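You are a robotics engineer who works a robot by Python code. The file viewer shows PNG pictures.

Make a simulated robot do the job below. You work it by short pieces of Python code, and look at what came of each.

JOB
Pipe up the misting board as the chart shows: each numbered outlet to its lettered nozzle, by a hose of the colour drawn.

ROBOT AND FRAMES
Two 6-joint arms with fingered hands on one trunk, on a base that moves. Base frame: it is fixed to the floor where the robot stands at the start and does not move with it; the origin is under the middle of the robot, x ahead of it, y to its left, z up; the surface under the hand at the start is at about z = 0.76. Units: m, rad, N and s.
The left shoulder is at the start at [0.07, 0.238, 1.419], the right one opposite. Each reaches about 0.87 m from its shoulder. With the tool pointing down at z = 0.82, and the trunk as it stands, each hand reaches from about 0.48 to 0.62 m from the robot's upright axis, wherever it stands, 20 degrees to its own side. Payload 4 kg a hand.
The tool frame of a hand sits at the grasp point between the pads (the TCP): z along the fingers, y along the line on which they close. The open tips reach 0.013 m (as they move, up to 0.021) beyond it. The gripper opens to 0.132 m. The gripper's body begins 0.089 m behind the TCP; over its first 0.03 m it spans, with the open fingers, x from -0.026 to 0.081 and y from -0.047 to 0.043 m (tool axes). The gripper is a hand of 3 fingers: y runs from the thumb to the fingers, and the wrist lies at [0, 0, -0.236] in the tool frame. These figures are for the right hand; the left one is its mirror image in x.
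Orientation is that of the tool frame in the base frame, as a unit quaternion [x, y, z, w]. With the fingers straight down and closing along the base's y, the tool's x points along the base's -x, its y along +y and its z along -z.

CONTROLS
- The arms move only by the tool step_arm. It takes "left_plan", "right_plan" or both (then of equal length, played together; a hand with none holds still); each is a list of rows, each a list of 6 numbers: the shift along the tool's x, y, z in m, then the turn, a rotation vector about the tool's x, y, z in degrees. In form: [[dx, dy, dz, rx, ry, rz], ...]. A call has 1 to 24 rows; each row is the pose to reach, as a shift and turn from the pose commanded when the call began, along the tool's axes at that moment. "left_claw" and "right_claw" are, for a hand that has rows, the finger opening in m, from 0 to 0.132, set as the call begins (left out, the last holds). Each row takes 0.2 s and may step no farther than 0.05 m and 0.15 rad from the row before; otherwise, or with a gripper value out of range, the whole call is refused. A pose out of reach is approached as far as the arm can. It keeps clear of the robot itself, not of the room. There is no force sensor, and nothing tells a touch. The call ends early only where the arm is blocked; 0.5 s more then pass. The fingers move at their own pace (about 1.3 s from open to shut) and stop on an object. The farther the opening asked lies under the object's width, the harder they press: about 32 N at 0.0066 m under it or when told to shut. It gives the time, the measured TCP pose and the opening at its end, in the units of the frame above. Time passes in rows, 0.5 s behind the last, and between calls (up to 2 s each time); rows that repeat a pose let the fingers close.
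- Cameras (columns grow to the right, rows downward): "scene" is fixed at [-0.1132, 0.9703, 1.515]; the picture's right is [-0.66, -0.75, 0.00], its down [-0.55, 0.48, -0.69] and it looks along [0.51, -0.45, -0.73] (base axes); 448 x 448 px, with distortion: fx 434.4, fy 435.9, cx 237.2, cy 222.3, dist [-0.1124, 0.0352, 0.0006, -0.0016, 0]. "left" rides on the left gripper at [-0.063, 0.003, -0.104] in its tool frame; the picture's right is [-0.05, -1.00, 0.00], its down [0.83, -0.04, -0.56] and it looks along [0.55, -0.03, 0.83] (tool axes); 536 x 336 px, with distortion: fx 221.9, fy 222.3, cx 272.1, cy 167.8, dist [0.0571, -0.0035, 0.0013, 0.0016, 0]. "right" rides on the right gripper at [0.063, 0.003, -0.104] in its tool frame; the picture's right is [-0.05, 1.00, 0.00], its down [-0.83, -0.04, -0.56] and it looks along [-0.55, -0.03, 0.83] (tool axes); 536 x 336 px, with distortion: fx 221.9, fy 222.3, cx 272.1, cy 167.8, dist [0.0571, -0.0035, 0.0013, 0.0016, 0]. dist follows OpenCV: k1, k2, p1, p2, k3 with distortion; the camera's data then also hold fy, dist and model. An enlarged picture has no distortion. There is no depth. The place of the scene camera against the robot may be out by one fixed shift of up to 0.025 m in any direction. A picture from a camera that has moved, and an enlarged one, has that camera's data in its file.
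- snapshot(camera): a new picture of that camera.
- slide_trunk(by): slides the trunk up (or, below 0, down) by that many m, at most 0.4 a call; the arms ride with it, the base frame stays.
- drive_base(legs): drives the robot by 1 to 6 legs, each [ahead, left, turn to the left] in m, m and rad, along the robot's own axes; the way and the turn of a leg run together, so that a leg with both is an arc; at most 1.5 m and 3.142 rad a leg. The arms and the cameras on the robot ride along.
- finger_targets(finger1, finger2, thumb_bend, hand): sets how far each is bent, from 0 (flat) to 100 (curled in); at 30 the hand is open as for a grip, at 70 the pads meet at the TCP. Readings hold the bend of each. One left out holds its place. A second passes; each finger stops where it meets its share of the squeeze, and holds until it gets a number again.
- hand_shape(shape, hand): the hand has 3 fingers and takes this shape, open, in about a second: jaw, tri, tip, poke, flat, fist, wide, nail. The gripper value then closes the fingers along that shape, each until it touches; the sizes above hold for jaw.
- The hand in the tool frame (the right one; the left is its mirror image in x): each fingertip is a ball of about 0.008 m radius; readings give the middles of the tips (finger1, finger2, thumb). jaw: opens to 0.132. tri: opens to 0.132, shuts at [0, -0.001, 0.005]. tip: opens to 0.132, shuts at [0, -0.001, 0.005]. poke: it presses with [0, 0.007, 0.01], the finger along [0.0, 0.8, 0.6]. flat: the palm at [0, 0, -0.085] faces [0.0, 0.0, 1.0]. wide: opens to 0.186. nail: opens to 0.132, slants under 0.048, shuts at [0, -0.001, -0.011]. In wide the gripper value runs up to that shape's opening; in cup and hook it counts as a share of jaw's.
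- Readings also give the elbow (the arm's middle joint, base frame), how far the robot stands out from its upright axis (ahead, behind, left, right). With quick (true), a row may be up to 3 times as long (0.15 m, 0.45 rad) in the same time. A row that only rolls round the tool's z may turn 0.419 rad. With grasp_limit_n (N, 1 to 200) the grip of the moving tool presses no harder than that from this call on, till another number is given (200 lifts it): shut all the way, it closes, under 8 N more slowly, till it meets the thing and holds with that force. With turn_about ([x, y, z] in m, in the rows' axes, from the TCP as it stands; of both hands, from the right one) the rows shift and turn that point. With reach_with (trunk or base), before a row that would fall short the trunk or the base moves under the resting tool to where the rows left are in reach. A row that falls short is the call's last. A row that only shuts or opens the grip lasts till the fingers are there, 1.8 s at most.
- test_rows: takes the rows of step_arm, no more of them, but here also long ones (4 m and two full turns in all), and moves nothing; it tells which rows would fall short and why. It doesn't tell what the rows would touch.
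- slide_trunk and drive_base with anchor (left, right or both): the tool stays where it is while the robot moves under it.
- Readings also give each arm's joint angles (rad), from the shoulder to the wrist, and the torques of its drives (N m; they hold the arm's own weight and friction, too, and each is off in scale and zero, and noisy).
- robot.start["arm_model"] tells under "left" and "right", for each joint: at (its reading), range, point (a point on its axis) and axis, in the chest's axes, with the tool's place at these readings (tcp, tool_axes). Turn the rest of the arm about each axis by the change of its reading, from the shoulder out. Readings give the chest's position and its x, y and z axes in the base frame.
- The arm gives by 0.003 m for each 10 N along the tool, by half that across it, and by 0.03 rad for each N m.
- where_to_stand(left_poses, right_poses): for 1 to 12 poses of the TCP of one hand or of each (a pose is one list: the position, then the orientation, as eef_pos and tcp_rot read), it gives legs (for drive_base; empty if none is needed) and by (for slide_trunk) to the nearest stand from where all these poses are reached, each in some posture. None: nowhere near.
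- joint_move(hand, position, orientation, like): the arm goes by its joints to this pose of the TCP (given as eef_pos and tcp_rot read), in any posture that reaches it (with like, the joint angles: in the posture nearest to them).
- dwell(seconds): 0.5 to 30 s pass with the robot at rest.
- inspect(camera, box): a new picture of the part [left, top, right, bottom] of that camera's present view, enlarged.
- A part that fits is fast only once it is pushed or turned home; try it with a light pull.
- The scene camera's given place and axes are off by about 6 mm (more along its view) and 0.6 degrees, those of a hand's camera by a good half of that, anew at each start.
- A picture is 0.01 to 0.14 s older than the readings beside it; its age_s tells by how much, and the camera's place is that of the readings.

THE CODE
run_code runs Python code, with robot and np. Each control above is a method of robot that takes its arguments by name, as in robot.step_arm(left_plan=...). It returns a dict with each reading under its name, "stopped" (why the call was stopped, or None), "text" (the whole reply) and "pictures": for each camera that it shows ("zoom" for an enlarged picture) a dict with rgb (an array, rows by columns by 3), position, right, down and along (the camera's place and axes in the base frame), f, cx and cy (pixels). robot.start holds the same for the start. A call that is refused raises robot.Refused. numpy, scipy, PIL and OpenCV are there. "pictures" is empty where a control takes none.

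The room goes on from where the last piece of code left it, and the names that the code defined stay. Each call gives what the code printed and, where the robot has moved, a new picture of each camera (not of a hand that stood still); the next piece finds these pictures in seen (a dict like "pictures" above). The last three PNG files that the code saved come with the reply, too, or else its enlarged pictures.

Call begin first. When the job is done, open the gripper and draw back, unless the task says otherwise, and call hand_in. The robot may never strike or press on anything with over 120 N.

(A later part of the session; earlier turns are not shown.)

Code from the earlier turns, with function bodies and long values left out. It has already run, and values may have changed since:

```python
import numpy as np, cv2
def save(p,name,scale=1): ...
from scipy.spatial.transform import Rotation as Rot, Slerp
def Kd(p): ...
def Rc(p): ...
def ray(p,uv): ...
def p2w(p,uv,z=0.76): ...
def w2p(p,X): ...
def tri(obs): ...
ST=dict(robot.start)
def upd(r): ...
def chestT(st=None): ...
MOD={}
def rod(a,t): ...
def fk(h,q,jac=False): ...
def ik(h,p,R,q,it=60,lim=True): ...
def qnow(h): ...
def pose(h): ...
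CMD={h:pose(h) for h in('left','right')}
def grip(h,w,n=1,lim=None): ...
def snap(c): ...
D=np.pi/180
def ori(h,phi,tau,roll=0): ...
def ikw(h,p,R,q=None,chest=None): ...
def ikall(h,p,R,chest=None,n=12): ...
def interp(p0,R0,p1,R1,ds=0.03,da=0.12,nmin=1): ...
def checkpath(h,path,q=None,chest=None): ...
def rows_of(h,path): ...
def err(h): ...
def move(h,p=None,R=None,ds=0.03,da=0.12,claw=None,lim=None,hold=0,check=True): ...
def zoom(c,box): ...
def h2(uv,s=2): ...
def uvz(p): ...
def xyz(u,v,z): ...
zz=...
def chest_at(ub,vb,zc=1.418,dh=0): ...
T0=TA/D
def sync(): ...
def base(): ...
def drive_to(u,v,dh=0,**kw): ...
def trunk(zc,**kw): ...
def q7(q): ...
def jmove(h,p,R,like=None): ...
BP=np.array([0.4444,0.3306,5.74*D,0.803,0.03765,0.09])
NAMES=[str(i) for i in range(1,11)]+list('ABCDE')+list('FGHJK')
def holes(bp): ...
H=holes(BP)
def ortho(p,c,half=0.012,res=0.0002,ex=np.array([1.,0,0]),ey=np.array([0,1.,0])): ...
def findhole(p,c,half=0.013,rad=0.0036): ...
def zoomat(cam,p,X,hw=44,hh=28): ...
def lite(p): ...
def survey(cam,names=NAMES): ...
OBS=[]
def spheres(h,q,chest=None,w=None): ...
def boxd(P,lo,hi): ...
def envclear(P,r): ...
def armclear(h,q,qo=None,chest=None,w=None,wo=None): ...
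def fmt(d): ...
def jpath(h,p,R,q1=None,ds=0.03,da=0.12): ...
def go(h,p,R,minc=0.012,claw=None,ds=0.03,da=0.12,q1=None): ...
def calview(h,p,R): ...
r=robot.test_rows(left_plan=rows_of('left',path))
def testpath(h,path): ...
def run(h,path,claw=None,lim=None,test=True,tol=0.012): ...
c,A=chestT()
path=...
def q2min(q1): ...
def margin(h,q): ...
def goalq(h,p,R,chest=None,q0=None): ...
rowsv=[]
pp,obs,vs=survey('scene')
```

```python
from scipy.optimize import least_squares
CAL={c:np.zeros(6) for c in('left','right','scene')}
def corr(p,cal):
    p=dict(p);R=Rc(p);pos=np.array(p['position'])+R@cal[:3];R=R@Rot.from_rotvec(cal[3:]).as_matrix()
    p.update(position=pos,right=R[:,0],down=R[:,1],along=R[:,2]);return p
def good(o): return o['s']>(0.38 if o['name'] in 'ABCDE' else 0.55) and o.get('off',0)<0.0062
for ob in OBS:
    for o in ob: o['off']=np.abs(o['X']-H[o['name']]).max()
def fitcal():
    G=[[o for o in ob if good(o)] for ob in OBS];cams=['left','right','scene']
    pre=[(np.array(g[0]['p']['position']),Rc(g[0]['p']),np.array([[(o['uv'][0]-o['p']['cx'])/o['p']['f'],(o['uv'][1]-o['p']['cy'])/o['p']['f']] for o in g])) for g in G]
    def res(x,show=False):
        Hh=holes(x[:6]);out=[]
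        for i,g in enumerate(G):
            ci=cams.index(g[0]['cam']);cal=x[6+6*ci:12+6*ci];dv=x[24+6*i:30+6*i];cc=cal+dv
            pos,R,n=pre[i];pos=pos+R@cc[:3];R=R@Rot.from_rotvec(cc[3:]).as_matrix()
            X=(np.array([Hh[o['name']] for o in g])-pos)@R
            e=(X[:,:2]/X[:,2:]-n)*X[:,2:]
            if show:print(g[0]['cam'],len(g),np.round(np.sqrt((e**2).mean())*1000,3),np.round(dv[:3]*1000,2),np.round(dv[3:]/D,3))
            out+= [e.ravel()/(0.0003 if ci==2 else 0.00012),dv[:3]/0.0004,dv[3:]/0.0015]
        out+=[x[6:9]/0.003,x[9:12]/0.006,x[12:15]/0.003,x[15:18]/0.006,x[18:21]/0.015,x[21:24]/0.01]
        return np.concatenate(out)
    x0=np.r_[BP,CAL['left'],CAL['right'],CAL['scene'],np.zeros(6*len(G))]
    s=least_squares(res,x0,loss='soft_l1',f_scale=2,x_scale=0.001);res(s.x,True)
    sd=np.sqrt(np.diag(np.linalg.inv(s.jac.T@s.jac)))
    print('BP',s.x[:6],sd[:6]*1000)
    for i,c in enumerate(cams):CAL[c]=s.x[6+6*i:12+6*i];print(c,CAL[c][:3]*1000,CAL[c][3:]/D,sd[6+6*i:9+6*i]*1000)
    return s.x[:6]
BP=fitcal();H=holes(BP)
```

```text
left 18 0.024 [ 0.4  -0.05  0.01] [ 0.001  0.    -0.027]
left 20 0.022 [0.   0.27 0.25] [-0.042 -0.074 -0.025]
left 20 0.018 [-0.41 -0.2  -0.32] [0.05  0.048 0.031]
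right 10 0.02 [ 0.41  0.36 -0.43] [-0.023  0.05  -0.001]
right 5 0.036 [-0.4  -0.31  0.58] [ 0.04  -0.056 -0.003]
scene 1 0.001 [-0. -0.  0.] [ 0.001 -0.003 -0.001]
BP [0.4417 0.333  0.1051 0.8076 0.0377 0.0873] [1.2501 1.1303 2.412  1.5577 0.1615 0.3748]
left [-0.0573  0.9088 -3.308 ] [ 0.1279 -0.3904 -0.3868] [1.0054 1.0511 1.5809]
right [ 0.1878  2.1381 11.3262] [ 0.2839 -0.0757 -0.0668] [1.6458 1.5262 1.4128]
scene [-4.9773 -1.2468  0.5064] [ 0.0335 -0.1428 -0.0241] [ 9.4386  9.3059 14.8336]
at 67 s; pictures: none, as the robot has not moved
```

```python
def snap(c):
    p=robot.snapshot(camera=c)['pictures'][c];q=corr(p,CAL[c]);q['raw']=lite(p);q['cam']=c;return q
def zoom(c,box):
    p=robot.inspect(camera=c,box=[int(round(b)) for b in box])['pictures']['zoom'];q=corr(p,CAL[c]);q['raw']=lite(p);q['cam']=c;return q
def survey(cam,names=NAMES,half=0.013):
    p=snap(cam);obs=[];vs=[]
    for k in names:
        zz=zoomat(cam,p,H[k],37 if cam=='scene' else 44)
        if zz is None: vs.append(np.zeros((131,131,3),np.uint8));continue
        X,s,vis=findhole(zz,H[k],half);vis=cv2.resize(vis,(131,131));cv2.putText(vis,f'{k} {s:.2f}',(2,14),0,0.45,(255,255,0),1);vs.append(vis)
        uv=w2p(zz,X);edge=min(uv[0],uv[1],zz['rgb'].shape[1]-uv[0],zz['rgb'].shape[0]-uv[1])
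        obs.append(dict(cam=cam,name=k,p=zz['raw'],uv=uv,s=s if edge>45 else 0,X=X,off=np.abs(X-H[k]).max()+0.013-half))
    return p,obs,vs
OBS=OBS[:5]
drive_to(-0.12,0.26,0);trunk(1.40)
print(uvz(pose('left')[0]),uvz(pose('right')[0]))
rowsv=[]
calview('left',xyz(0.50,0.42,0.90),ori('left',T0-20,25))
calview('left',xyz(0.47,0.30,0.87),ori('left',T0-50,45))
calview('left',xyz(0.42,0.26,0.86),ori('left',T0-80,65))
calview('left',xyz(0.40,0.40,0.86),ori('left',T0+5,60))
go('left',xyz(0.36,0.46,1.0),ori('left',T0-20,45))
calview('right',xyz(0.42,0.12,0.93),ori('right',T0+45,5,180))
calview('right',xyz(0.47,0.20,0.86),ori('right',T0+50,35,180))
calview('right',xyz(0.42,0.11,0.88),ori('right',T0+10,15,180))
calview('right',xyz(0.48,0.12,0.90),ori('right',T0+60,20,180))
save(np.vstack(rowsv),'a.png')
```

```text
base [-0.1166  0.2611 -0.0494] None
trunk [-0.1522, 0.2429, 1.403] None
[0.3506 0.4016 0.9677] [0.4095 0.033  0.9703]
skip clearance {'table': 0.122, 'board': 0.085, 'wall': 0.275, 'chart': -0.011, 'other': 0.203}
skip body [ 0.232  -0.1518  1.2201  0.5275 -0.9763  0.5025]
left [ 0.405 -0.049  0.733  1.199 -1.206 -0.325] (array([0.0003, 0.0003, 0.0007]), array([-0.2992, -0.0513,  0.3263])) 9
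skip no IK
skip body [ 0.3698 -0.2147  1.4245 -0.1472 -1.7349 -2.3141]
skip body [ 0.297  -0.1607  1.1823  0.3325 -1.0896 -2.5255]
skip body [ 0.2027 -0.2069  1.4755 -0.1655 -1.4229 -1.7278]
right [ 0.459 -0.056  1.185  0.25  -1.463 -2.604] (array([-0.0009, -0.0008, -0.0001]), array([0.0011, 0.0971, 0.0319])) 13
at 80 s; pictures: scene, right, left, a.png
```

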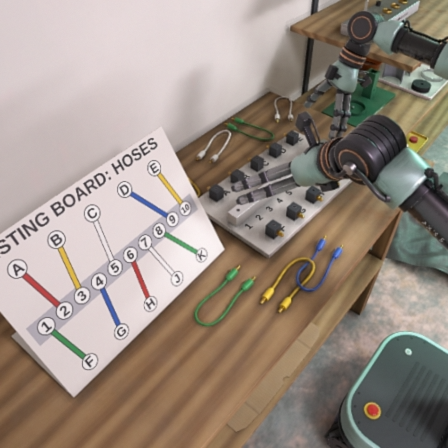

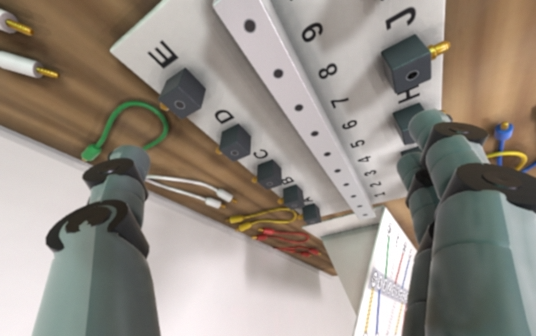

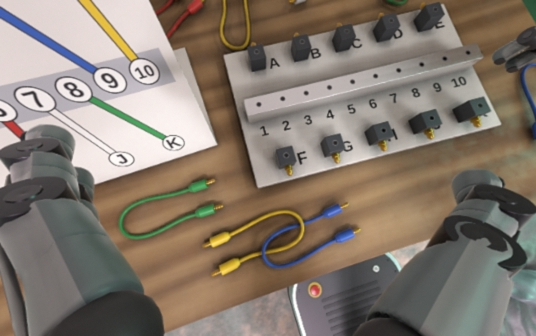

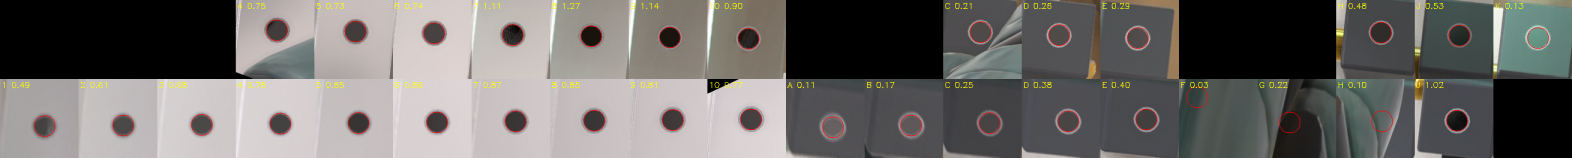

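```python
rowsv=[]
go('right',xyz(0.44,0.03,0.98),ori('right',T0+30,25,180))
go('left',xyz(0.36,0.44,1.07),ori('left',T0-20,45))
drive_to(-0.10,0.46,0)
calview('right',xyz(0.42,0.24,0.93),ori('right',T0+45,5,180))
calview('right',xyz(0.48,0.30,0.86),ori('right',T0+45,35,180))
calview('right',xyz(0.44,0.24,0.87),ori('right',T0+0,20,180))
calview('right',xyz(0.48,0.18,0.90),ori('right',T0-30,15,180))
go('right',xyz(0.42,0.1,1.0),ori('right',T0+30,25,180))
calview('left',xyz(0.36,0.46,0.90),ori('left',T0-70,65))
save(np.vstack(rowsv),'a.png')
def good(o): return o['s']>(0.3 if o['name'] in 'ABCDE' else 0.47) and o.get('off',0)<0.0062
BP=fitcal();H=holes(BP)
```

```text
base [-0.1026  0.4586  0.3517] None
right [ 0.298  0.     1.56   0.065 -1.792 -2.34 ] (array([-0.0003, -0.0013, -0.0011]), array([ 0.2484, -0.1386,  0.1396])) 17
right [ 0.222  0.047  1.307  0.522 -1.112 -2.484] (array([ 0.0004, -0.0011, -0.0001]), array([ 0.2956, -0.1023, -0.3011])) 7
right [ 0.129 -0.042  1.546 -0.042 -1.321 -1.564] (array([ 0.0003, -0.0014, -0.0007]), array([ 0.0972, -0.315 , -0.1363])) 8
right [ 0.356  0.033  1.358 -0.098 -1.484 -1.052] (array([ 0.0005, -0.0027, -0.0026]), array([-0.0229,  0.0309, -0.1539])) 8
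left [-0.066 -0.103  1.475  1.056 -1.176  0.002] (array([-0.0001, -0.0017,  0.0006]), array([0.3083, 0.0988, 0.2293])) 13
left 18 0.023 [ 0.23 -0.11 -0.  ] [ 0.011 -0.031 -0.038]
left 20 0.022 [-0.13  0.15  0.65] [-0.035 -0.105 -0.038]
left 20 0.023 [-0.49 -0.24  0.15] [0.052 0.024 0.019]
right 10 0.03 [ 0.19  1.76 -0.66] [-0.021 -0.013 -0.064]
right 5 0.028 [-0.42 -0.63  0.33] [ 0.088 -0.063 -0.035]
left 9 0.023 [ 0.12  0.35 -0.19] [-0.061 -0.005  0.02 ]
right 13 0.022 [ 0.17 -0.02  0.03] [ 0.086  0.051 -0.036]
right 18 0.019 [-0.86 -0.9   0.46] [ 0.024 -0.086 -0.003]
right 7 0.029 [ 0.54  0.55 -0.16] [0.    0.053 0.018]
right 9 0.151 [-0.17 -0.32 -0.53] [-0.345  0.037  0.082]
right 8 0.028 [0.32 0.23 0.58] [0.01  0.01  0.045]
left 12 0.034 [ 0.24 -0.13 -0.74] [0.039 0.093 0.017]
BP [0.4427 0.3303 0.104  0.8069 0.038  0.0881] [0.2775 0.2936 1.2103 0.8214 0.0474 0.1118]
left [ 1.097   0.1571 -6.2171] [ 0.1249 -0.3662 -0.3194] [0.3816 0.4748 0.7624]
right [-1.6199 -0.5463  8.1153] [ 0.2532 -0.0474  0.0343] [0.3554 0.6892 0.5148]
scene [-0.  0.  0.] [ 0.  0. -0.] [15. 15. 15.]
at 100 s; pictures: scene, right, left, a.png
```

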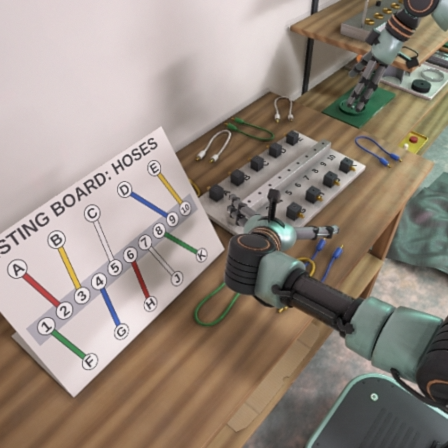

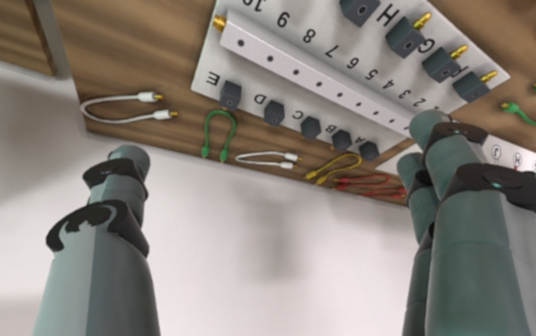

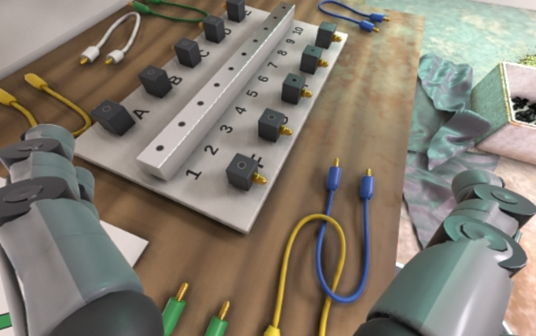

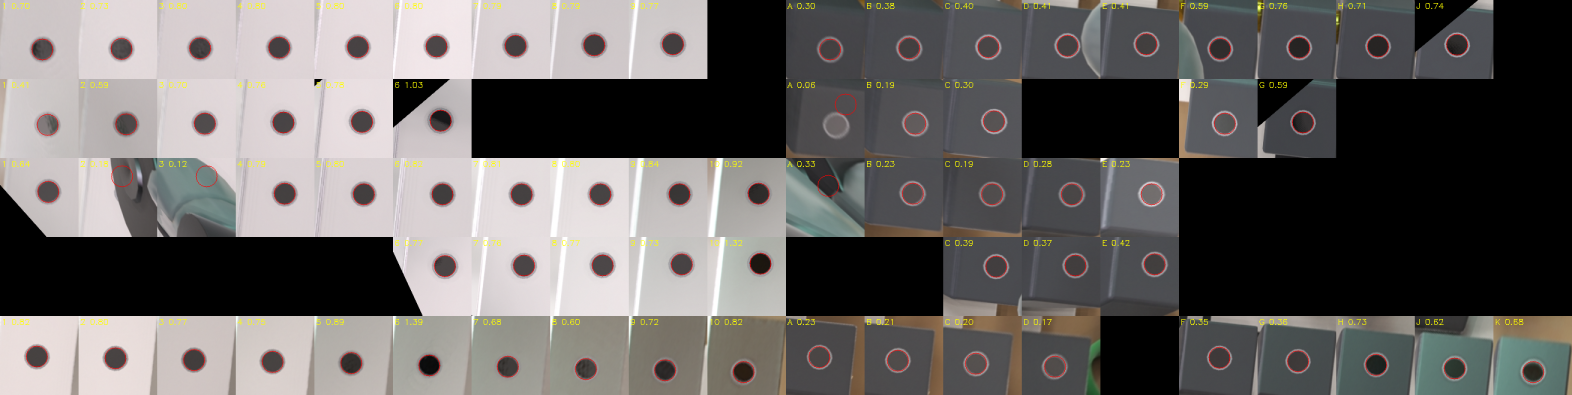

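```python
go('left',xyz(0.33,0.60,0.95),ori('left',T0-60,45))
drive_to(-0.10,0.42,0)
go('left',xyz(0.36,0.66,0.87),ori('left',T0-40,20))
robot.dwell(seconds=0.5)
pp,obs,vs=survey('scene',half=0.02)
print([(o['name'],round(o['s'],2),np.round((o['X']-H[o['name']])[:2]*1000,1).tolist()) for o in obs])
sobs=obs
save(np.vstack([np.hstack(vs[:10]),np.hstack(vs[10:])]),'a.png')
G1=snap('left');save(G1,'b.png',2)
```

```text
base [-0.0984  0.4206 -0.6224] None
[('1', 0.76, [-9.7, 0.8]), ('2', 0.74, [-9.4, 0.4]), ('3', 0.73, [-9.2, 0.0]), ('4', 0.73, [-8.8, -0.3]), ('5', 0.81, [-8.5, -0.7]), ('6', 1.23, [-8.2, -1.0]), ('7', 1.19, [-7.9, -1.4]), ('8', 1.22, [-7.4, -1.7]), ('9', 1.1, [-7.4, -1.9]), ('10', 1.02, [-6.8, -2.3]), ('A', 0.34, [-8.5, 1.4]), ('B', 0.29, [-7.9, 0.6]), ('C', 0.36, [-7.2, -0.1]), ('D', 0.41, [-6.7, -0.8]), ('E', 0.5, [-6.0, -1.5]), ('F', 0.43, [-10.8, -0.2]), ('G', 0.41, [-10.1, -0.9]), ('H', 0.81, [-9.3, -1.6]), ('J', 0.91, [-8.6, -2.3]), ('K', 0.88, [-8.3, -2.8])]
at 106 s; pictures: scene, right, left, a.png, b.png
```

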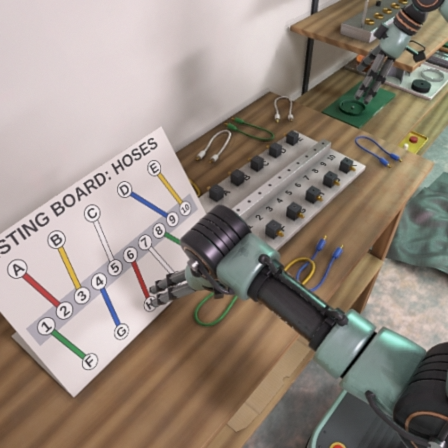

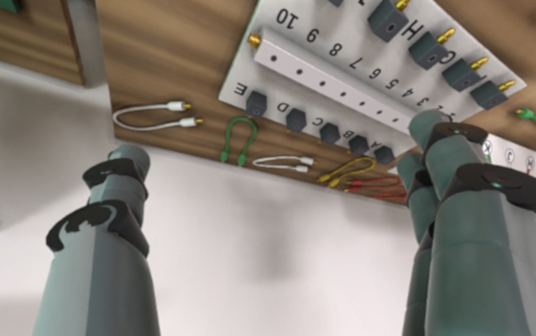

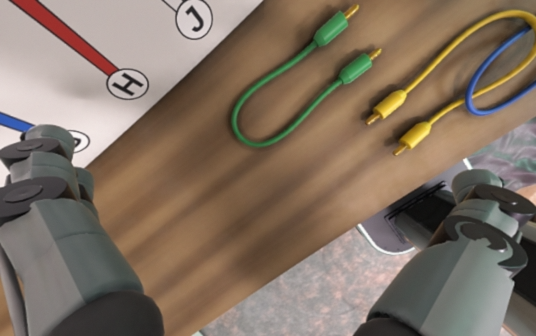

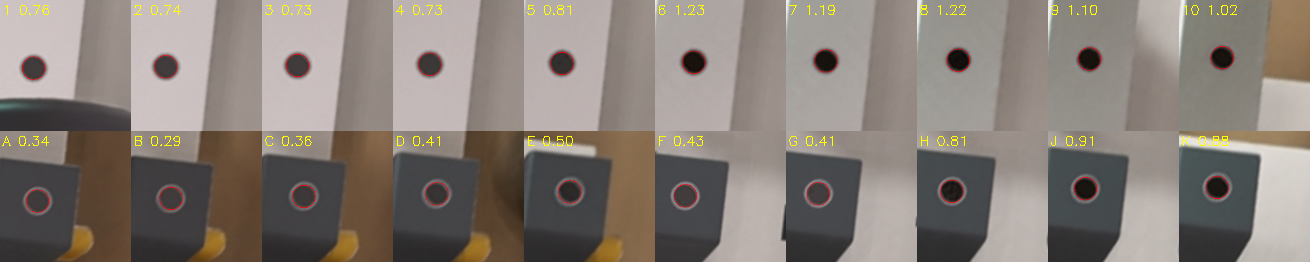

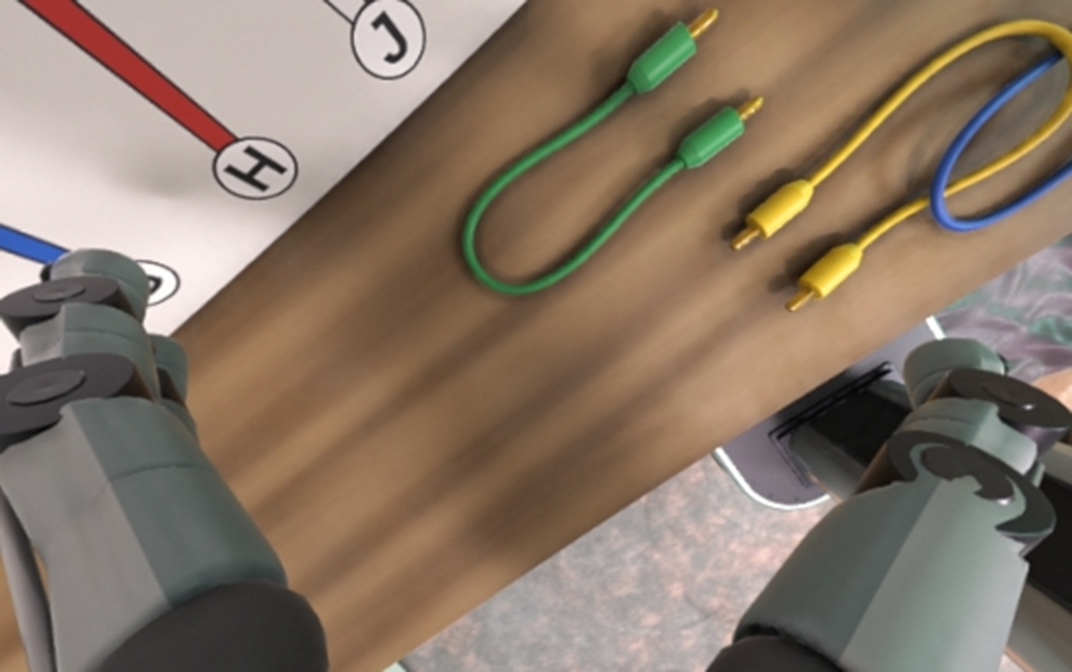

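```python
for o in sobs:o['off']=0
OBS.append(sobs);BP=fitcal();H=holes(BP)
G1=snap('left');G1z=zoom('left',[290,0,410,90]);G1w=zoom('left',[215,0,455,160])
go('left',xyz(0.35,0.66,0.85),ori('left',T0-90,15))
robot.dwell(seconds=0.5)
G2=snap('left');c=p2w(G1,h2((700,100)),0.77);uv=w2p(G2,c);G2z=zoom('left',[uv[0]-60,max(0,uv[1]-40),uv[0]+60,max(0,uv[1]-40)+80])
save(np.vstack([G1z['rgb'],G2z['rgb']]),'a.png',2);print(G1z['rgb'].shape,G2z['rgb'].shape);save(G2,'b.png',2)
```

```text
left 18 0.023 [ 0.2  -0.11 -0.01] [ 0.012 -0.03  -0.038]
left 20 0.022 [-0.12  0.16  0.64] [-0.036 -0.104 -0.038]
left 20 0.023 [-0.49 -0.23  0.15] [0.051 0.023 0.018]
right 10 0.03 [ 0.19  1.76 -0.66] [-0.02  -0.012 -0.063]
right 5 0.028 [-0.44 -0.62  0.33] [ 0.087 -0.066 -0.036]
left 9 0.023 [ 0.12  0.33 -0.17] [-0.06  -0.006  0.02 ]
right 13 0.022 [ 0.16 -0.02  0.03] [ 0.086  0.051 -0.037]
right 18 0.019 [-0.85 -0.9   0.45] [ 0.024 -0.087 -0.005]
right 7 0.029 [ 0.56  0.55 -0.17] [0.001 0.055 0.02 ]
right 9 0.152 [-0.16 -0.33 -0.53] [-0.344  0.038  0.083]
right 8 0.029 [0.33 0.24 0.59] [0.009 0.011 0.045]
left 12 0.034 [ 0.26 -0.13 -0.73] [0.04  0.094 0.018]
scene 17 0.056 [-0.01 -0.    0.01] [0.001 0.008 0.005]
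BP [0.4427 0.3304 0.1042 0.8069 0.038  0.0881] [0.2778 0.2939 1.2026 0.82   0.0473 0.1114]
left [ 1.1108  0.1915 -6.2239] [ 0.1249 -0.3692 -0.329 ] [0.3807 0.4736 0.7604]
right [-1.6413 -0.5618  8.1227] [ 0.2532 -0.0397  0.0278] [0.3556 0.6887 0.5138]
scene [-12.8955  -5.4797  17.4487] [0.0301 0.3967 0.2497] [2.0051 1.7484 1.904 ]
(332, 536, 3) (332, 536, 3)
at 108 s; pictures: scene, left, a.png, b.png
```

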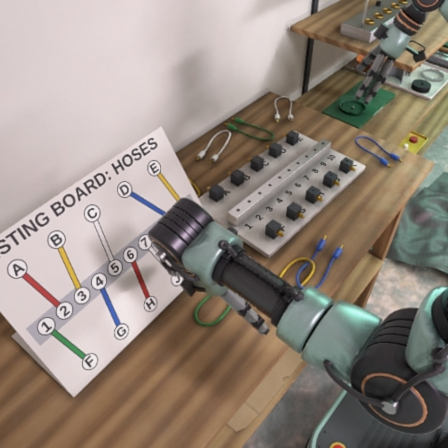

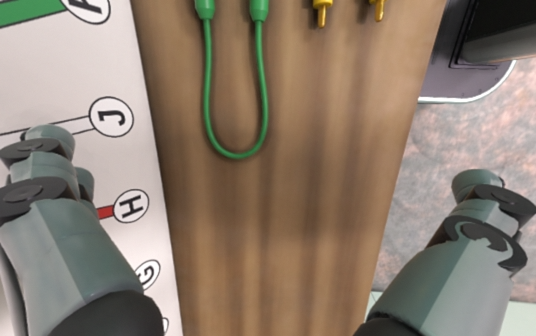

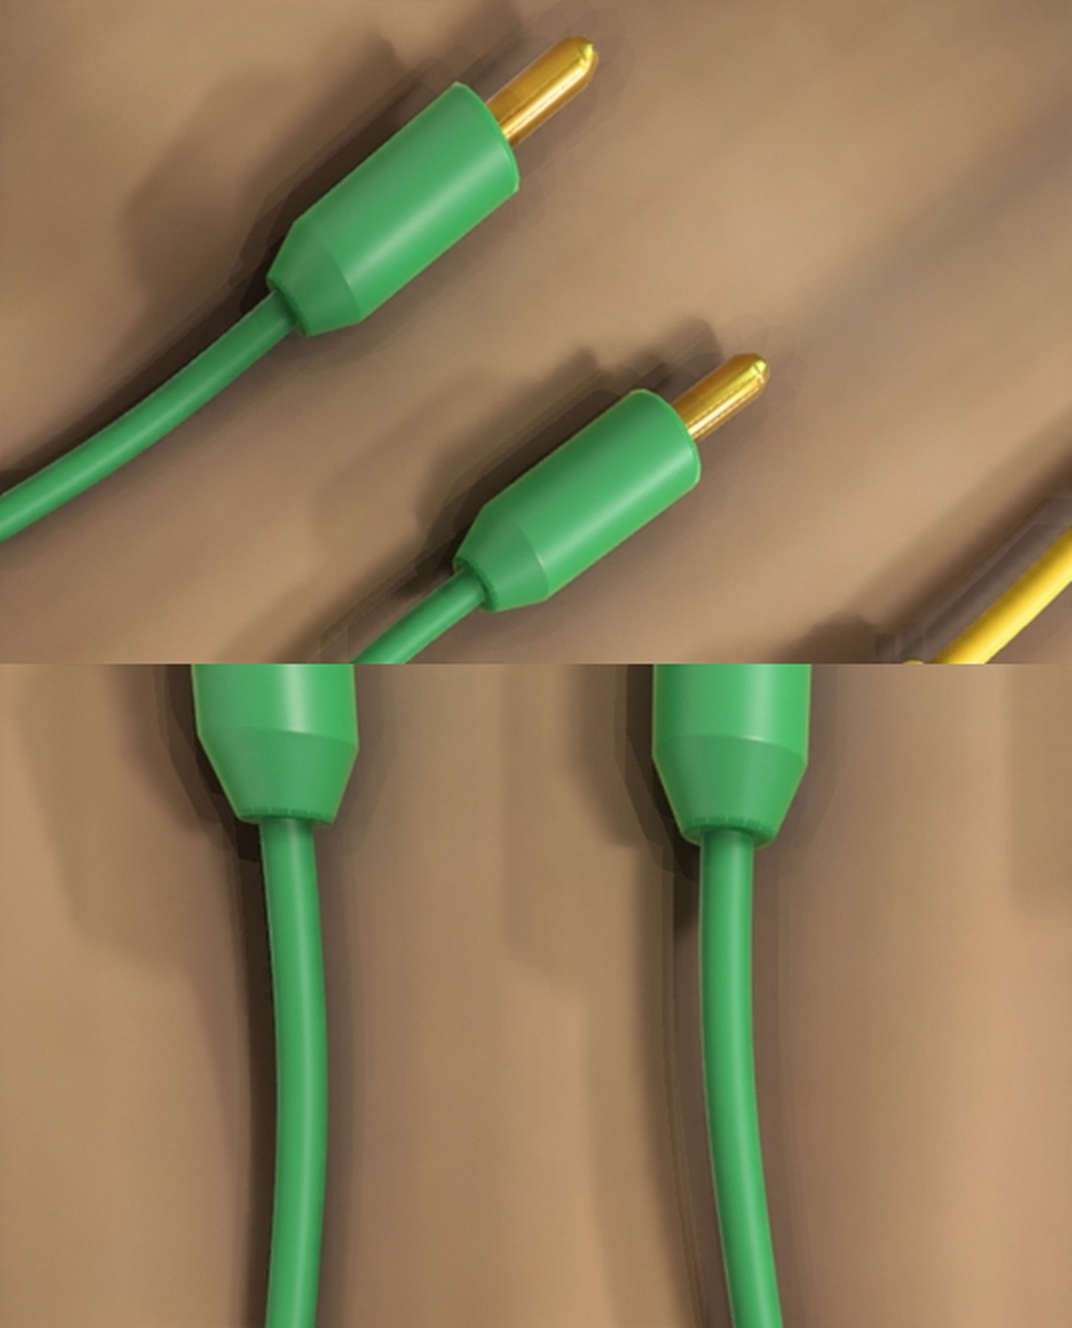

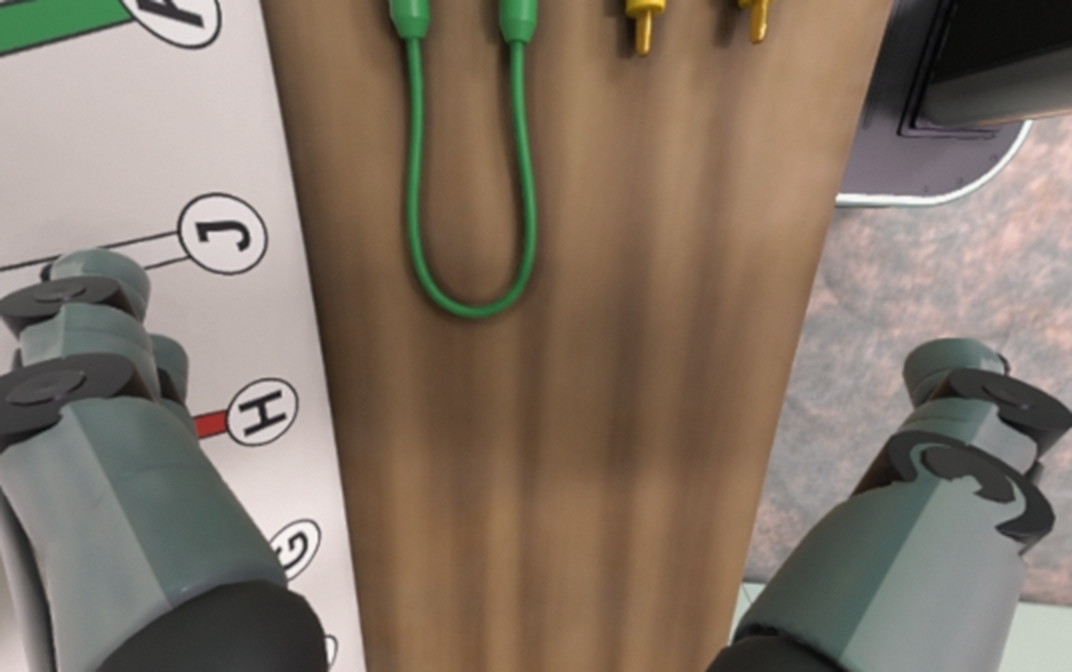

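```python
upd(robot.hand_shape(shape='jaw',hand='left'))
go('left',xyz(0.36,0.60,0.83),ori('left',T0-90,40))
robot.dwell(seconds=0.5)
G3=snap('left');uv=w2p(G3,c);G3z=zoom('left',[uv[0]-70,max(0,uv[1]-45),uv[0]+70,max(0,uv[1]-45)+90])
from scipy.ndimage import map_coordinates
PD=np.array([0.007,0.024,0.032,0.0042,0.003,0.016,0.0135,0.0017])  # rb, Lcyl, Ltot, rcone, rpin, Lpin, Lchamf, rtip
def unit(v): v=np.array(v,float);return v/np.linalg.norm(v)
def silh(p,X0,a,pd=None,parts='bcpr'):
    rb,Lc,Lt,rc,rp,Lp,Lh,rt=PD if pd is None else pd
    o=np.array(p['position']);d=o-X0;dp=d-(d@a)*a;dist=np.linalg.norm(dp);e1=dp/dist;e2=np.cross(a,e1);sc=d@a
    P=[];T=[];tag=[]
    def side(s0,r0,s1,r1,n,t,f0=0.08,f1=0.92):
        k=(r1-r0)/(s1-s0);cs=np.clip((r0+k*(sc-s0))/dist,-.98,.98)
        for sg in(1,-1):
            nn=cs*e1+sg*np.sqrt(1-cs*cs)*e2
            for f in np.linspace(f0,f1,n):
                P.append(X0+a*(s0+f*(s1-s0))+nn*(r0+f*(r1-r0)));T.append(nn-k*a);tag.append(t)
    def rim(s,r,sg,angs,t):
        far=-1 if (sc-s)*sg>0 else 1
        for th in angs:
            nn=far*np.cos(th*D)*e1+np.sin(th*D)*e2;P.append(X0+a*s+nn*r);tg=np.cross(a,nn);v=unit(P[-1]-o);m=np.cross(tg,v);m=m*np.sign(m@(a*sg+0.01*nn));T.append(m);tag.append(t)
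    if 'b' in parts: side(-Lc,rb,0,rb,12,'b')
    if 'c' in parts: side(-Lt,rc,-Lc,rb,4,'c',0.2,0.8)
    if 'p' in parts:
        hid=max(0.001,min(0.009,abs(sc)/dist*np.sqrt(rb*rb-rp*rp)+0.0008)) if sc<0 else 0.001
        side(hid,rp,Lh,rp,6,'p');side(Lh,rp,Lp,rt,2,'t',0.3,0.7);rim(Lp,rt,1,[-35,0,35],'t')
    if 'r' in parts: rim(0,rb,1,[-65,-52,-40,40,52,65],'r')
    return np.array(P),np.array(T),np.array(tag)
def edges(p,X0,a,rng,pd=None,parts='bcpr',mask=None):
    P,T,tag=silh(p,X0,a,pd,parts);uv=w2p(p,P);n=w2p(p,P+T*1e-4)-uv;n/=np.linalg.norm(n,axis=1)[:,None]
    if 'lab' not in p:
        L=cv2.cvtColor(cv2.GaussianBlur(p['rgb'],(0,0),0.8),cv2.COLOR_RGB2LAB).astype(np.float32);L[...,0]*=0.45;p['lab']=L
    pxm=p['f']/((X0-p['position'])@p['along']);k=int(max(3,rng*pxm));ts=np.arange(-k-2,k+3)
    xy=uv[:,None]+ts[None,:,None]*n[:,None];tg=np.stack([-n[:,1],n[:,0]],1)
    prof=0
    for w in(-1.5,0,1.5):
        q=xy+w*tg[:,None];prof=prof+np.stack([map_coordinates(p['lab'][...,c],[q[...,1],q[...,0]],order=1,mode='nearest') for c in range(3)],-1)/3
    g=np.linalg.norm(prof[:,2:]-prof[:,:-2],axis=2);tt=ts[1:-1]
    sc=np.minimum(g,np.maximum(10,0.0*g)+0.25*g)*np.exp(-0.5*(tt/(0.9*k))**2)[None];sc[:,0]=sc[:,-1]=0
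    pk=np.zeros_like(g,bool);pk[:,1:-1]=(g[:,1:-1]>=g[:,:-2])&(g[:,1:-1]>=g[:,2:]);sc=sc*pk
    j=sc.argmax(1).clip(1,len(tt)-2);i=np.arange(len(j));den=g[i,j-1]-2*g[i,j]+g[i,j+1]
    dj=np.where(den<-1e-6,0.5*(g[i,j-1]-g[i,j+1])/np.minimum(den,-1e-6),0).clip(-1,1)
    E=uv+(tt[j]+dj)[:,None]*n;Hh,Ww=p['rgb'].shape[:2]
    ok=(g[i,j]>3)&(sc[i,j]>0)&(uv[:,0]>4)&(uv[:,0]<Ww-4)&(uv[:,1]>4)&(uv[:,1]<Hh-4)
    if mask is not None: ok&=mask(p,P)
    return E,n,ok,pxm
def perp(a):
    e=np.cross(a,[0,0,1.]) if abs(a[2])<0.9 else np.cross(a,[1.,0,0]);e=unit(e);return e,np.cross(a,e)
def fitplug(ps,X0,a,rngs=(0.003,0.002,0.0012,0.0007,0.0005),fitdims=False,parts='bcpr',prior=(0.01,0.5),mask=None,zfix=None):
    X0=np.array(X0,float);a=unit(a);pd=PD.copy();Xi,ai=X0.copy(),a.copy()
    for rng in rngs:
        Es=[edges(p,X0,a,rng,pd,parts,mask) for p in ps];e1,e2=perp(a)
        def un(x): return X0+x[:3]*0.001,unit(a+0.05*(x[3]*e1+x[4]*e2)),(pd+x[5:]*0.001 if fitdims else pd)
        def res(x):
            X,aa,d=un(x);out=[]
            for p,(E,n,ok,pxm) in zip(ps,Es):
                P,_,_=silh(p,X,aa,d,parts);out.append((((w2p(p,P)-E)*n).sum(1)/pxm/0.0002)[ok])
            out+=[(X-Xi)/prior[0],(aa-ai)/prior[1]]
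            if zfix is not None: out.append(np.repeat([(X[2]-zfix)/0.0008,aa[2]/0.03],6))
            if fitdims: out.append((d-PD)/0.002)
            return np.concatenate(out)
        s=least_squares(res,np.zeros(13 if fitdims else 5),loss='cauchy',f_scale=max(1,rng/0.001),max_nfev=15);X0,a,pd=un(s.x)
    r=res(s.x);inl=[];i=0
    for E,n,ok,pxm in Es: m=ok.sum();inl.append((int((np.abs(r[i:i+m])<1.2).sum()),int(m)));i+=m
    return X0,a,pd,inl
def overlay(p,plugs=(),pts=(),circles=(),pd=None):
    im=p['rgb'].copy()
    for X0,a in plugs:
        for uv in w2p(p,silh(p,X0,a,pd)[0]): cv2.circle(im,(int(uv[0]*16),int(uv[1]*16)),20,(255,0,255),-1,cv2.LINE_AA,4)
    for X in pts:
        uv=w2p(p,X);cv2.drawMarker(im,(int(round(uv[0])),int(round(uv[1]))),(0,255,255),cv2.MARKER_CROSS,9,1)
    for X,r in circles:
        th=np.linspace(0,2*np.pi,16,endpoint=False)
        for uv in w2p(p,X+r*np.stack([np.cos(th),np.sin(th),0*th],1)): cv2.circle(im,(int(uv[0]*16),int(uv[1]*16)),14,(0,255,255),-1,cv2.LINE_AA,4)
    return im
def hcat(ims):
    hh=max(i.shape[0] for i in ims);return np.hstack([np.pad(i,((0,hh-i.shape[0]),(0,0),(0,0))) for i in ims])
for a1,a2 in[((290,305),(288,822-664)),((474,585),(727,835-664))]:
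    print(tri([(G1z,h2(a1)),(G2z,h2(a2))]))
out=[]
for a1,a2,tp in[((290,305),(288,822-664),(590,45)),((474,585),(727,835-664),(762,360))]:
    Xe,_=tri([(G1z,h2(a1)),(G2z,h2(a2))]);Xt=p2w(G1z,h2(tp),Xe[2]);a=unit(Xt-Xe);print(np.linalg.norm(Xt-Xe))
    X0,a,pd,inl=fitplug([G1z,G2z,G3z],Xe+a*0.032,a,fitdims=True);print(X0,a,pd*1000,inl);out.append((X0,a))
save(hcat([overlay(p,out,pd=pd) for p in(G1z,G2z,G3z)]),'a.png')
```

```text
(array([0.3189, 0.6264, 0.7671]), [1.0421001757073522e-05, 1.042100175701743e-05])
(array([0.2789, 0.6199, 0.7681]), [0.0003091639530280836, 0.0003091639530280583])
0.044447695809963814
[0.3236 0.5989 0.773 ] [ 0.1759 -0.9753  0.1335] [ 6.9214 24.0415 31.9418  1.1008  2.1936 14.085  13.5817  0.5178] [(36, 41), (9, 14), (45, 55)]
0.04232754141544325
[0.2833 0.5937 0.7713] [ 0.1622 -0.9844  0.0681] [ 6.9323 22.0696 30.577   1.7926  2.5161 13.1478 12.6676  3.0813] [(46, 52), (12, 16), (42, 51)]
at 111 s; pictures: scene, left, a.png
```

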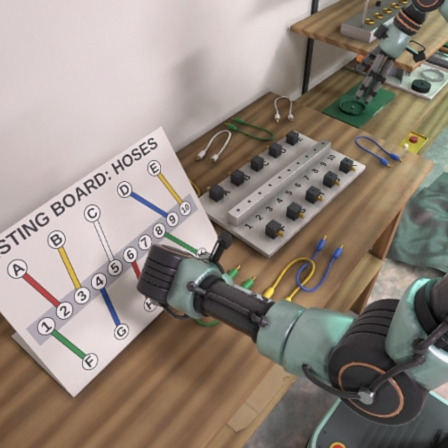

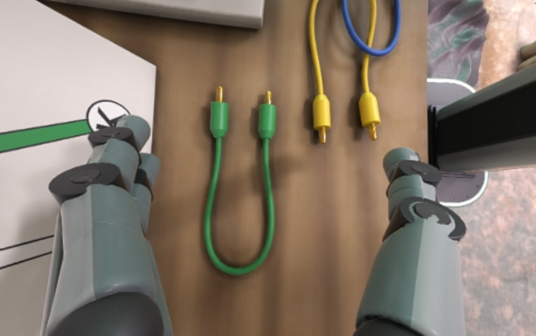

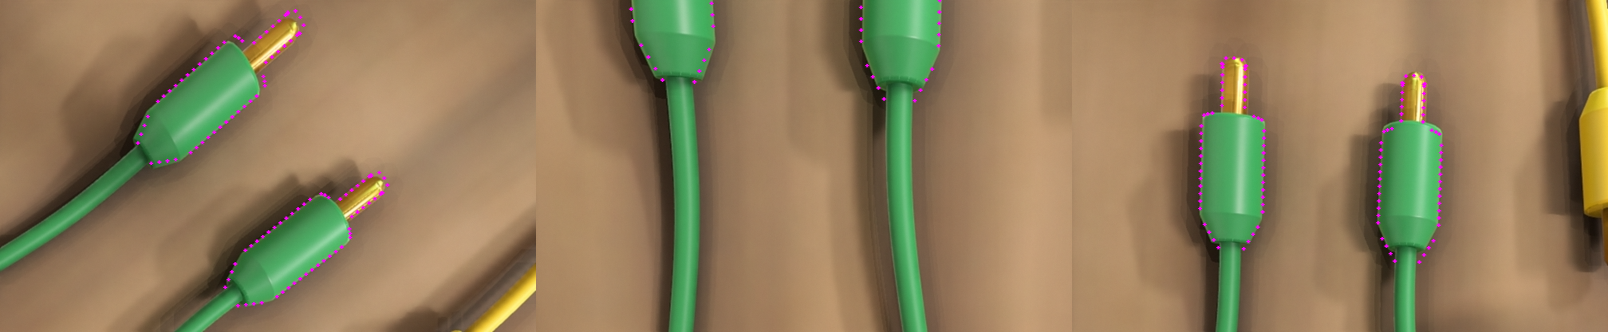

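```python
Xe=np.array([0.3189,0.6264,0.7671]);o=G1z['position']
def onaxis(p,uv,X,a):
    o,v=ray(p,uv);n=unit(np.cross(a,v));r=(o-X)@n
    s=np.linalg.lstsq(np.stack([a,-v,n],1),o-X,rcond=None)[0];return np.round([s[0]*1000,r*1000],2)
for az in(0,0.1):
  Xt=p2w(G1z,h2((590,45)),Xe[2]+az*0.044);a=unit(Xt-Xe)
  print([ (k,onaxis(G1z,h2(u),Xe,a)) for k,u in dict(f1=(457,82),f2=(519,188),j1=(297,221),j2=(361,321),e1=(267,278),e2=(309,336),p1=(487,102),p2=(512,148),c1=(566,40),c2=(596,76),t1=(583,37),t2=(598,57)).items()])
save(G3z,'a.png',2)
```

```text
[('f1', array([29.54,  6.74])), ('f2', array([29.42, -7.17])), ('j1', array([5.91, 6.81])), ('j2', array([ 5.9 , -6.94])), ('e1', array([-0.51,  4.13])), ('e2', array([-0.11, -4.26])), ('p1', array([31.36,  2.79])), ('p2', array([31.14, -3.1 ])), ('c1', array([42.43,  2.22])), ('c2', array([43.33, -3.14])), ('t1', array([44.24,  1.21])), ('t2', array([44.58, -1.63]))]
[('f1', array([28.39,  6.65])), ('f2', array([28.28, -7.07])), ('j1', array([5.76, 6.8 ])), ('j2', array([ 5.75, -6.92])), ('e1', array([-0.49,  4.13])), ('e2', array([-0.1 , -4.26])), ('p1', array([30.1 ,  2.75])), ('p2', array([29.89, -3.05])), ('c1', array([40.52,  2.18])), ('c2', array([41.37, -3.08])), ('t1', array([42.21,  1.19])), ('t2', array([42.54, -1.6 ]))]
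at 111 s; pictures: a.png
```

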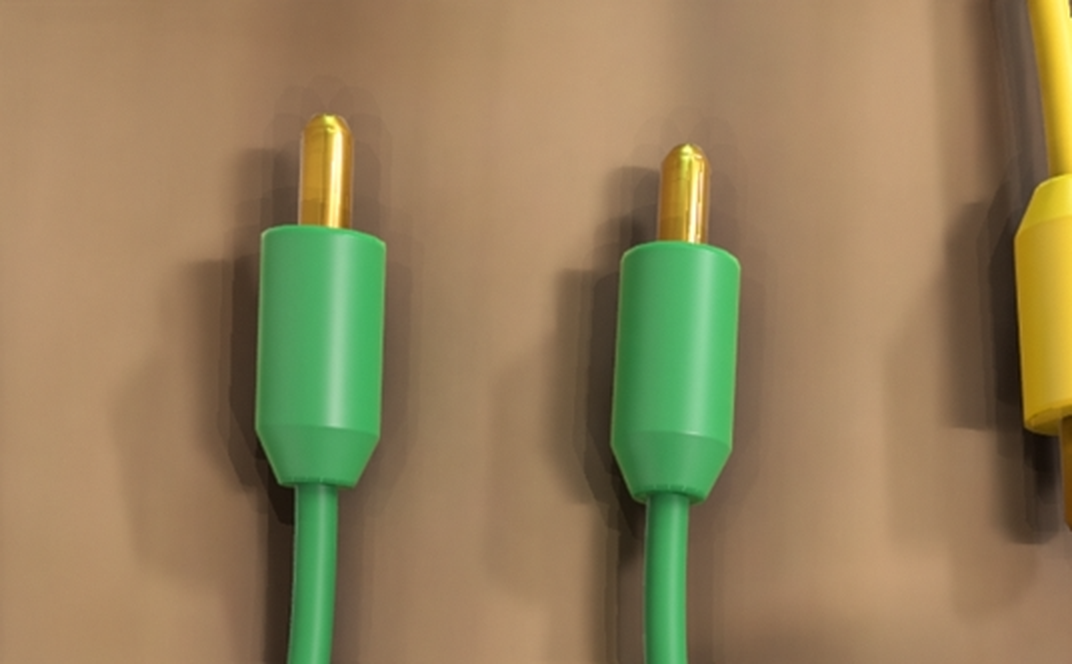

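```python
PD=np.array([0.007,0.0238,0.030,0.0042,0.003,0.015,0.013,0.0015])
out=[]
for a1,a2,tp,tp3 in[((290,305),(288,822-664),(590,45),(327,118)),((474,585),(727,835-664),(762,360),(685,148))]:
    Xe,_=tri([(G1z,h2(a1)),(G2z,h2(a2))]);Xt,e=tri([(G1z,h2(tp)),(G3z,h2(tp3))]);a=unit(Xt-Xe);print(Xe,Xt,e,np.linalg.norm(Xt-Xe))
    X0,a,pd,inl=fitplug([G1z,G2z,G3z],Xe+a*0.03,a,rngs=(0.0015,0.001,0.0007,0.0005));print(X0,a,inl);out.append((X0,a))
save(hcat([overlay(p,out) for p in(G1z,G2z,G3z)]),'a.png')
def colmask(p,col):
    hsv=cv2.cvtColor(p['rgb'],cv2.COLOR_RGB2HSV).astype(int);h,s,v=hsv[...,0],hsv[...,1],hsv[...,2]
    if col=='green':return (h>50)&(h<85)&(s>100)&(v>45)
    if col=='blue':return (h>100)&(h<125)&(s>110)&(v>50)
    if col=='yellow':return (h>20)&(h<32)&(s>150)&(v>110)
    if col=='red':return ((h<6)|(h>172))&(s>125)&(v>60)
    if col=='white':return (s<35)&(v>175)
# height of hose: choose z where the two views' masks agree
for uv in [(218,150),(214,190),(208,230),(236,272),(271,230),(268,190),(265,150)]:
    m=colmask(G3,'green');ys,xs=np.nonzero(m[uv[1]-5:uv[1]+6,uv[0]-7:uv[0]+8]);u=(xs.mean()+uv[0]-7,ys.mean()+uv[1]-5)
    zs=np.arange(0.745,0.785,0.00025);mm=colmask(G1w,'green').astype(float)
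    P=np.array([p2w(G3,u,zz) for zz in zs]);q=w2p(G1w,P);s=map_coordinates(mm,[q[:,1],q[:,0]],order=1)
    print(uv,(zs*s).sum()/max(s.sum(),1e-9),s.sum(),uvz(P[70]))
```

```text
[0.3189 0.6264 0.7671] [0.3267 0.5841 0.7709] [0.0004704110095859864, 0.00047041100958606583] 0.04318457726313238
[0.3247 0.5977 0.7684] [ 0.2133 -0.9755 -0.0535] [(21, 41), (13, 13), (39, 57)]
[0.2789 0.6199 0.7681] [0.2858 0.5766 0.7659] [0.00038838872650132046, 0.0003883887265013767] 0.04386478752703782
[0.2836 0.5911 0.7665] [ 0.1569 -0.9801 -0.1219] [(33, 47), (15, 15), (39, 57)]
(218, 150) 0.771316589789458 110.3167335419086 [0.4078 0.5833 0.7625]
(214, 190) 0.7685859196671598 132.20446282862372 [0.4095 0.6181 0.7625]
(208, 230) 0.768057278697434 117.0157983440517 [0.4106 0.6516 0.7625]
(236, 272) 0.7554951509545142 84.6553224110656 [0.3845 0.6822 0.7625]
(271, 230) 0.7681586534214965 135.22063849621907 [0.3585 0.6492 0.7625]
(268, 190) 0.7683912372090302 133.2961869846851 [0.3616 0.6158 0.7625]
(265, 150) 0.7702395634473894 118.38571686930936 [0.3667 0.5811 0.7625]
at 111 s; pictures: a.png
```

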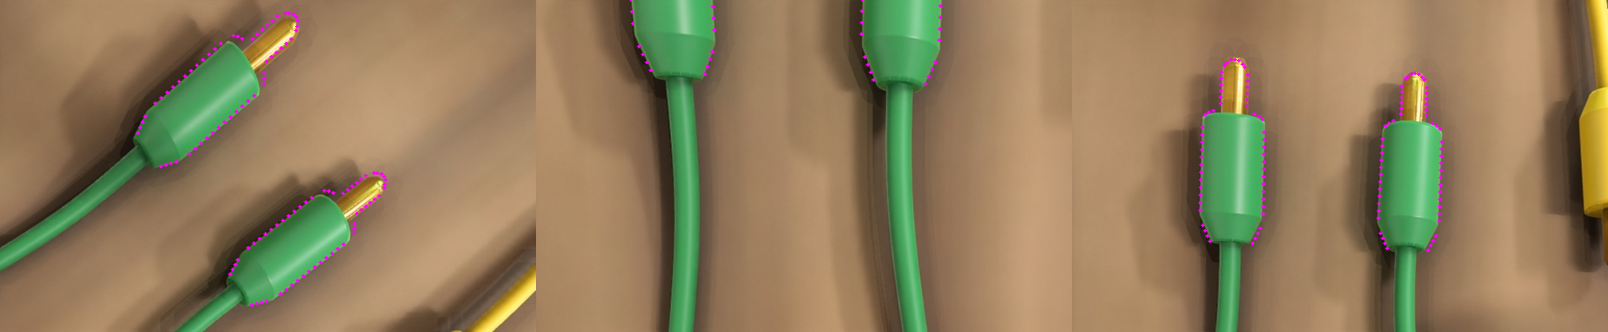

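```python
X0,a=out[1];a=unit([a[0],a[1],0]);gp=X0-0.013*a;phi=np.arctan2(a[1],a[0])/D
grip('left',0.028)
go('left',[gp[0],gp[1],0.815],ori('left',phi,0))
def settle(h,p=None,R=None,n=3,tol=0.0004,rtol=0.25):
    # correct the standing offset between command and reading
    for _ in range(n):
        upd(robot.dwell(seconds=0.5));pm,Rm=pose(h);e=np.array(p)-pm;er=Rot.from_matrix(R@Rm.T).as_rotvec()
        if np.linalg.norm(e)<tol and np.linalg.norm(er)<rtol*D:break
        CMD[h]=(pm,Rm);run(h,[(np.array(p),R)],test=False)
    return np.array(p)-pose(h)[0]
print(err('left'),qnow('left'),armclear('left',qnow('left')))
print(settle('left',[gp[0],gp[1],0.815],ori('left',phi,0)))
p=snap('left');zz=zoom('left',[190,50,350,200])
def tips(h):
    p,R=pose(h);return p+np.array(ST[h+'_fingertips'])@R.T
X1,a1,_,inl=fitplug([zz],X0,a,zfix=0.769);print(X1,a1,inl)
save(overlay(zz,[(X1,a1)],tips('left')),'a.png',1.5)
```

```text
Traceback (most recent call last):
  File "code33", line 4, in <module>
    go('left',[gp[0],gp[1],0.815],ori('left',phi,0))
    ~~^^^^^^^^^^^^^^^^^^^^^^^^^^^^^^^^^^^^^^^^^^^^^^
  File "code20", line 47, in go
    path,qs=jpath(h,np.array(p,float),R,q1,ds,da);cl=[armclear(h,q) for q in qs[1:]]
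            ~~~~~^^^^^^^^^^^^^^^^^^^^^^^^^^^^^^^^
  File "code20", line 38, in jpath
    q0=qnow(h);q1=goalq(h,p,R) if q1 is None else q1;c,A=chestT()
                  ~~~~~^^^^^^^
  File "code24", line 9, in goalq
    if margin(h,q)<-0.03: raise RuntimeError(f'body {q}')
                          ^^^^^^^^^^^^^^^^^^^^^^^^^^^^^^^
RuntimeError: body [ 0.1735 -0.2297  1.3243 -0.2239 -1.5045  0.0737]
at 114 s; pictures: scene, left
```

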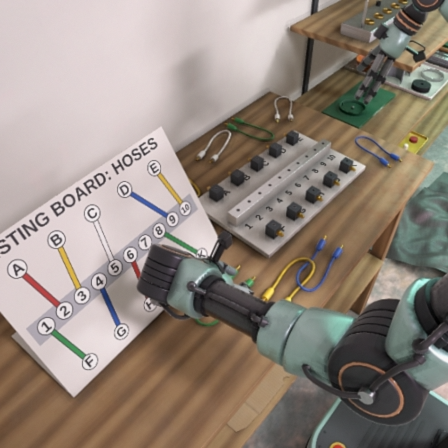

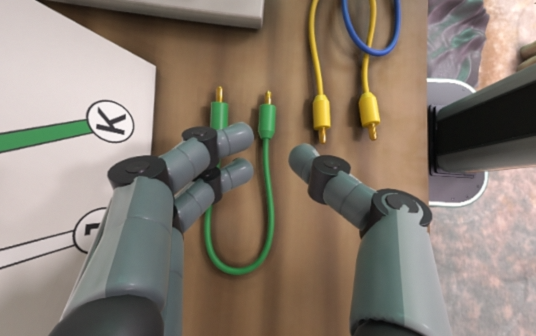

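```python
def rel(du,dv,z):
    x,y,th=ST['robot x, y, heading'];return np.array([x,y,0])+rod([0,0,1],th)@np.array([du,dv,z])
def hd(): return ST['robot x, y, heading'][2]/D
go('right',rel(0.52,-0.24,1.0),ori('right',hd()+30,30,180))
go('left',xyz(0.35,0.68,0.87),ori('left',phi,10))
drive_to(-0.10,0.31,0)
go('left',[gp[0],gp[1],0.815],ori('left',phi,0))
def settle(h,p=None,R=None,n=3,tol=0.0004,rtol=0.25):
    for _ in range(n):
        upd(robot.dwell(seconds=0.5));pm,Rm=pose(h);e=np.array(p)-pm;er=Rot.from_matrix(R@Rm.T).as_rotvec()
        if np.linalg.norm(e)<tol and np.linalg.norm(er)<rtol*D:break
        CMD[h]=(pm,Rm);run(h,[(np.array(p),R)],test=False)
    return np.array(p)-pose(h)[0]
print(err('left'),qnow('left'),armclear('left',qnow('left')))
print(settle('left',[gp[0],gp[1],0.815],ori('left',phi,0)))
p=snap('left');zz=zoom('left',[190,50,350,200])
def tips(h):
    p,R=pose(h);return p+np.array(ST[h+'_fingertips'])@R.T
X1,a1,_,inl=fitplug([zz],X0,a,zfix=0.769);print(X1,a1,inl)
save(overlay(zz,[(X1,a1)],tips('left')),'a.png',1.5)
```

```text
base [-0.0999  0.3079  0.3517] None
(array([-0.0001,  0.0017,  0.0018]), array([-0.2358, -0.1   ,  0.1472])) [ 0.161  0.023  1.382  0.026 -1.541  0.007] {'table': 0.04416341887237974, 'board': 0.06770985275689331, 'wall': 0.39944470913945346, 'chart': 0.061436654078202604, 'other': 0.33205639299423256}
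[-0.0007  0.0001 -0.001 ]
[0.2832 0.5928 0.7691] [ 0.1539 -0.9723  0.176 ] [(48, 57)]
at 123 s; pictures: scene, right, left, a.png
```

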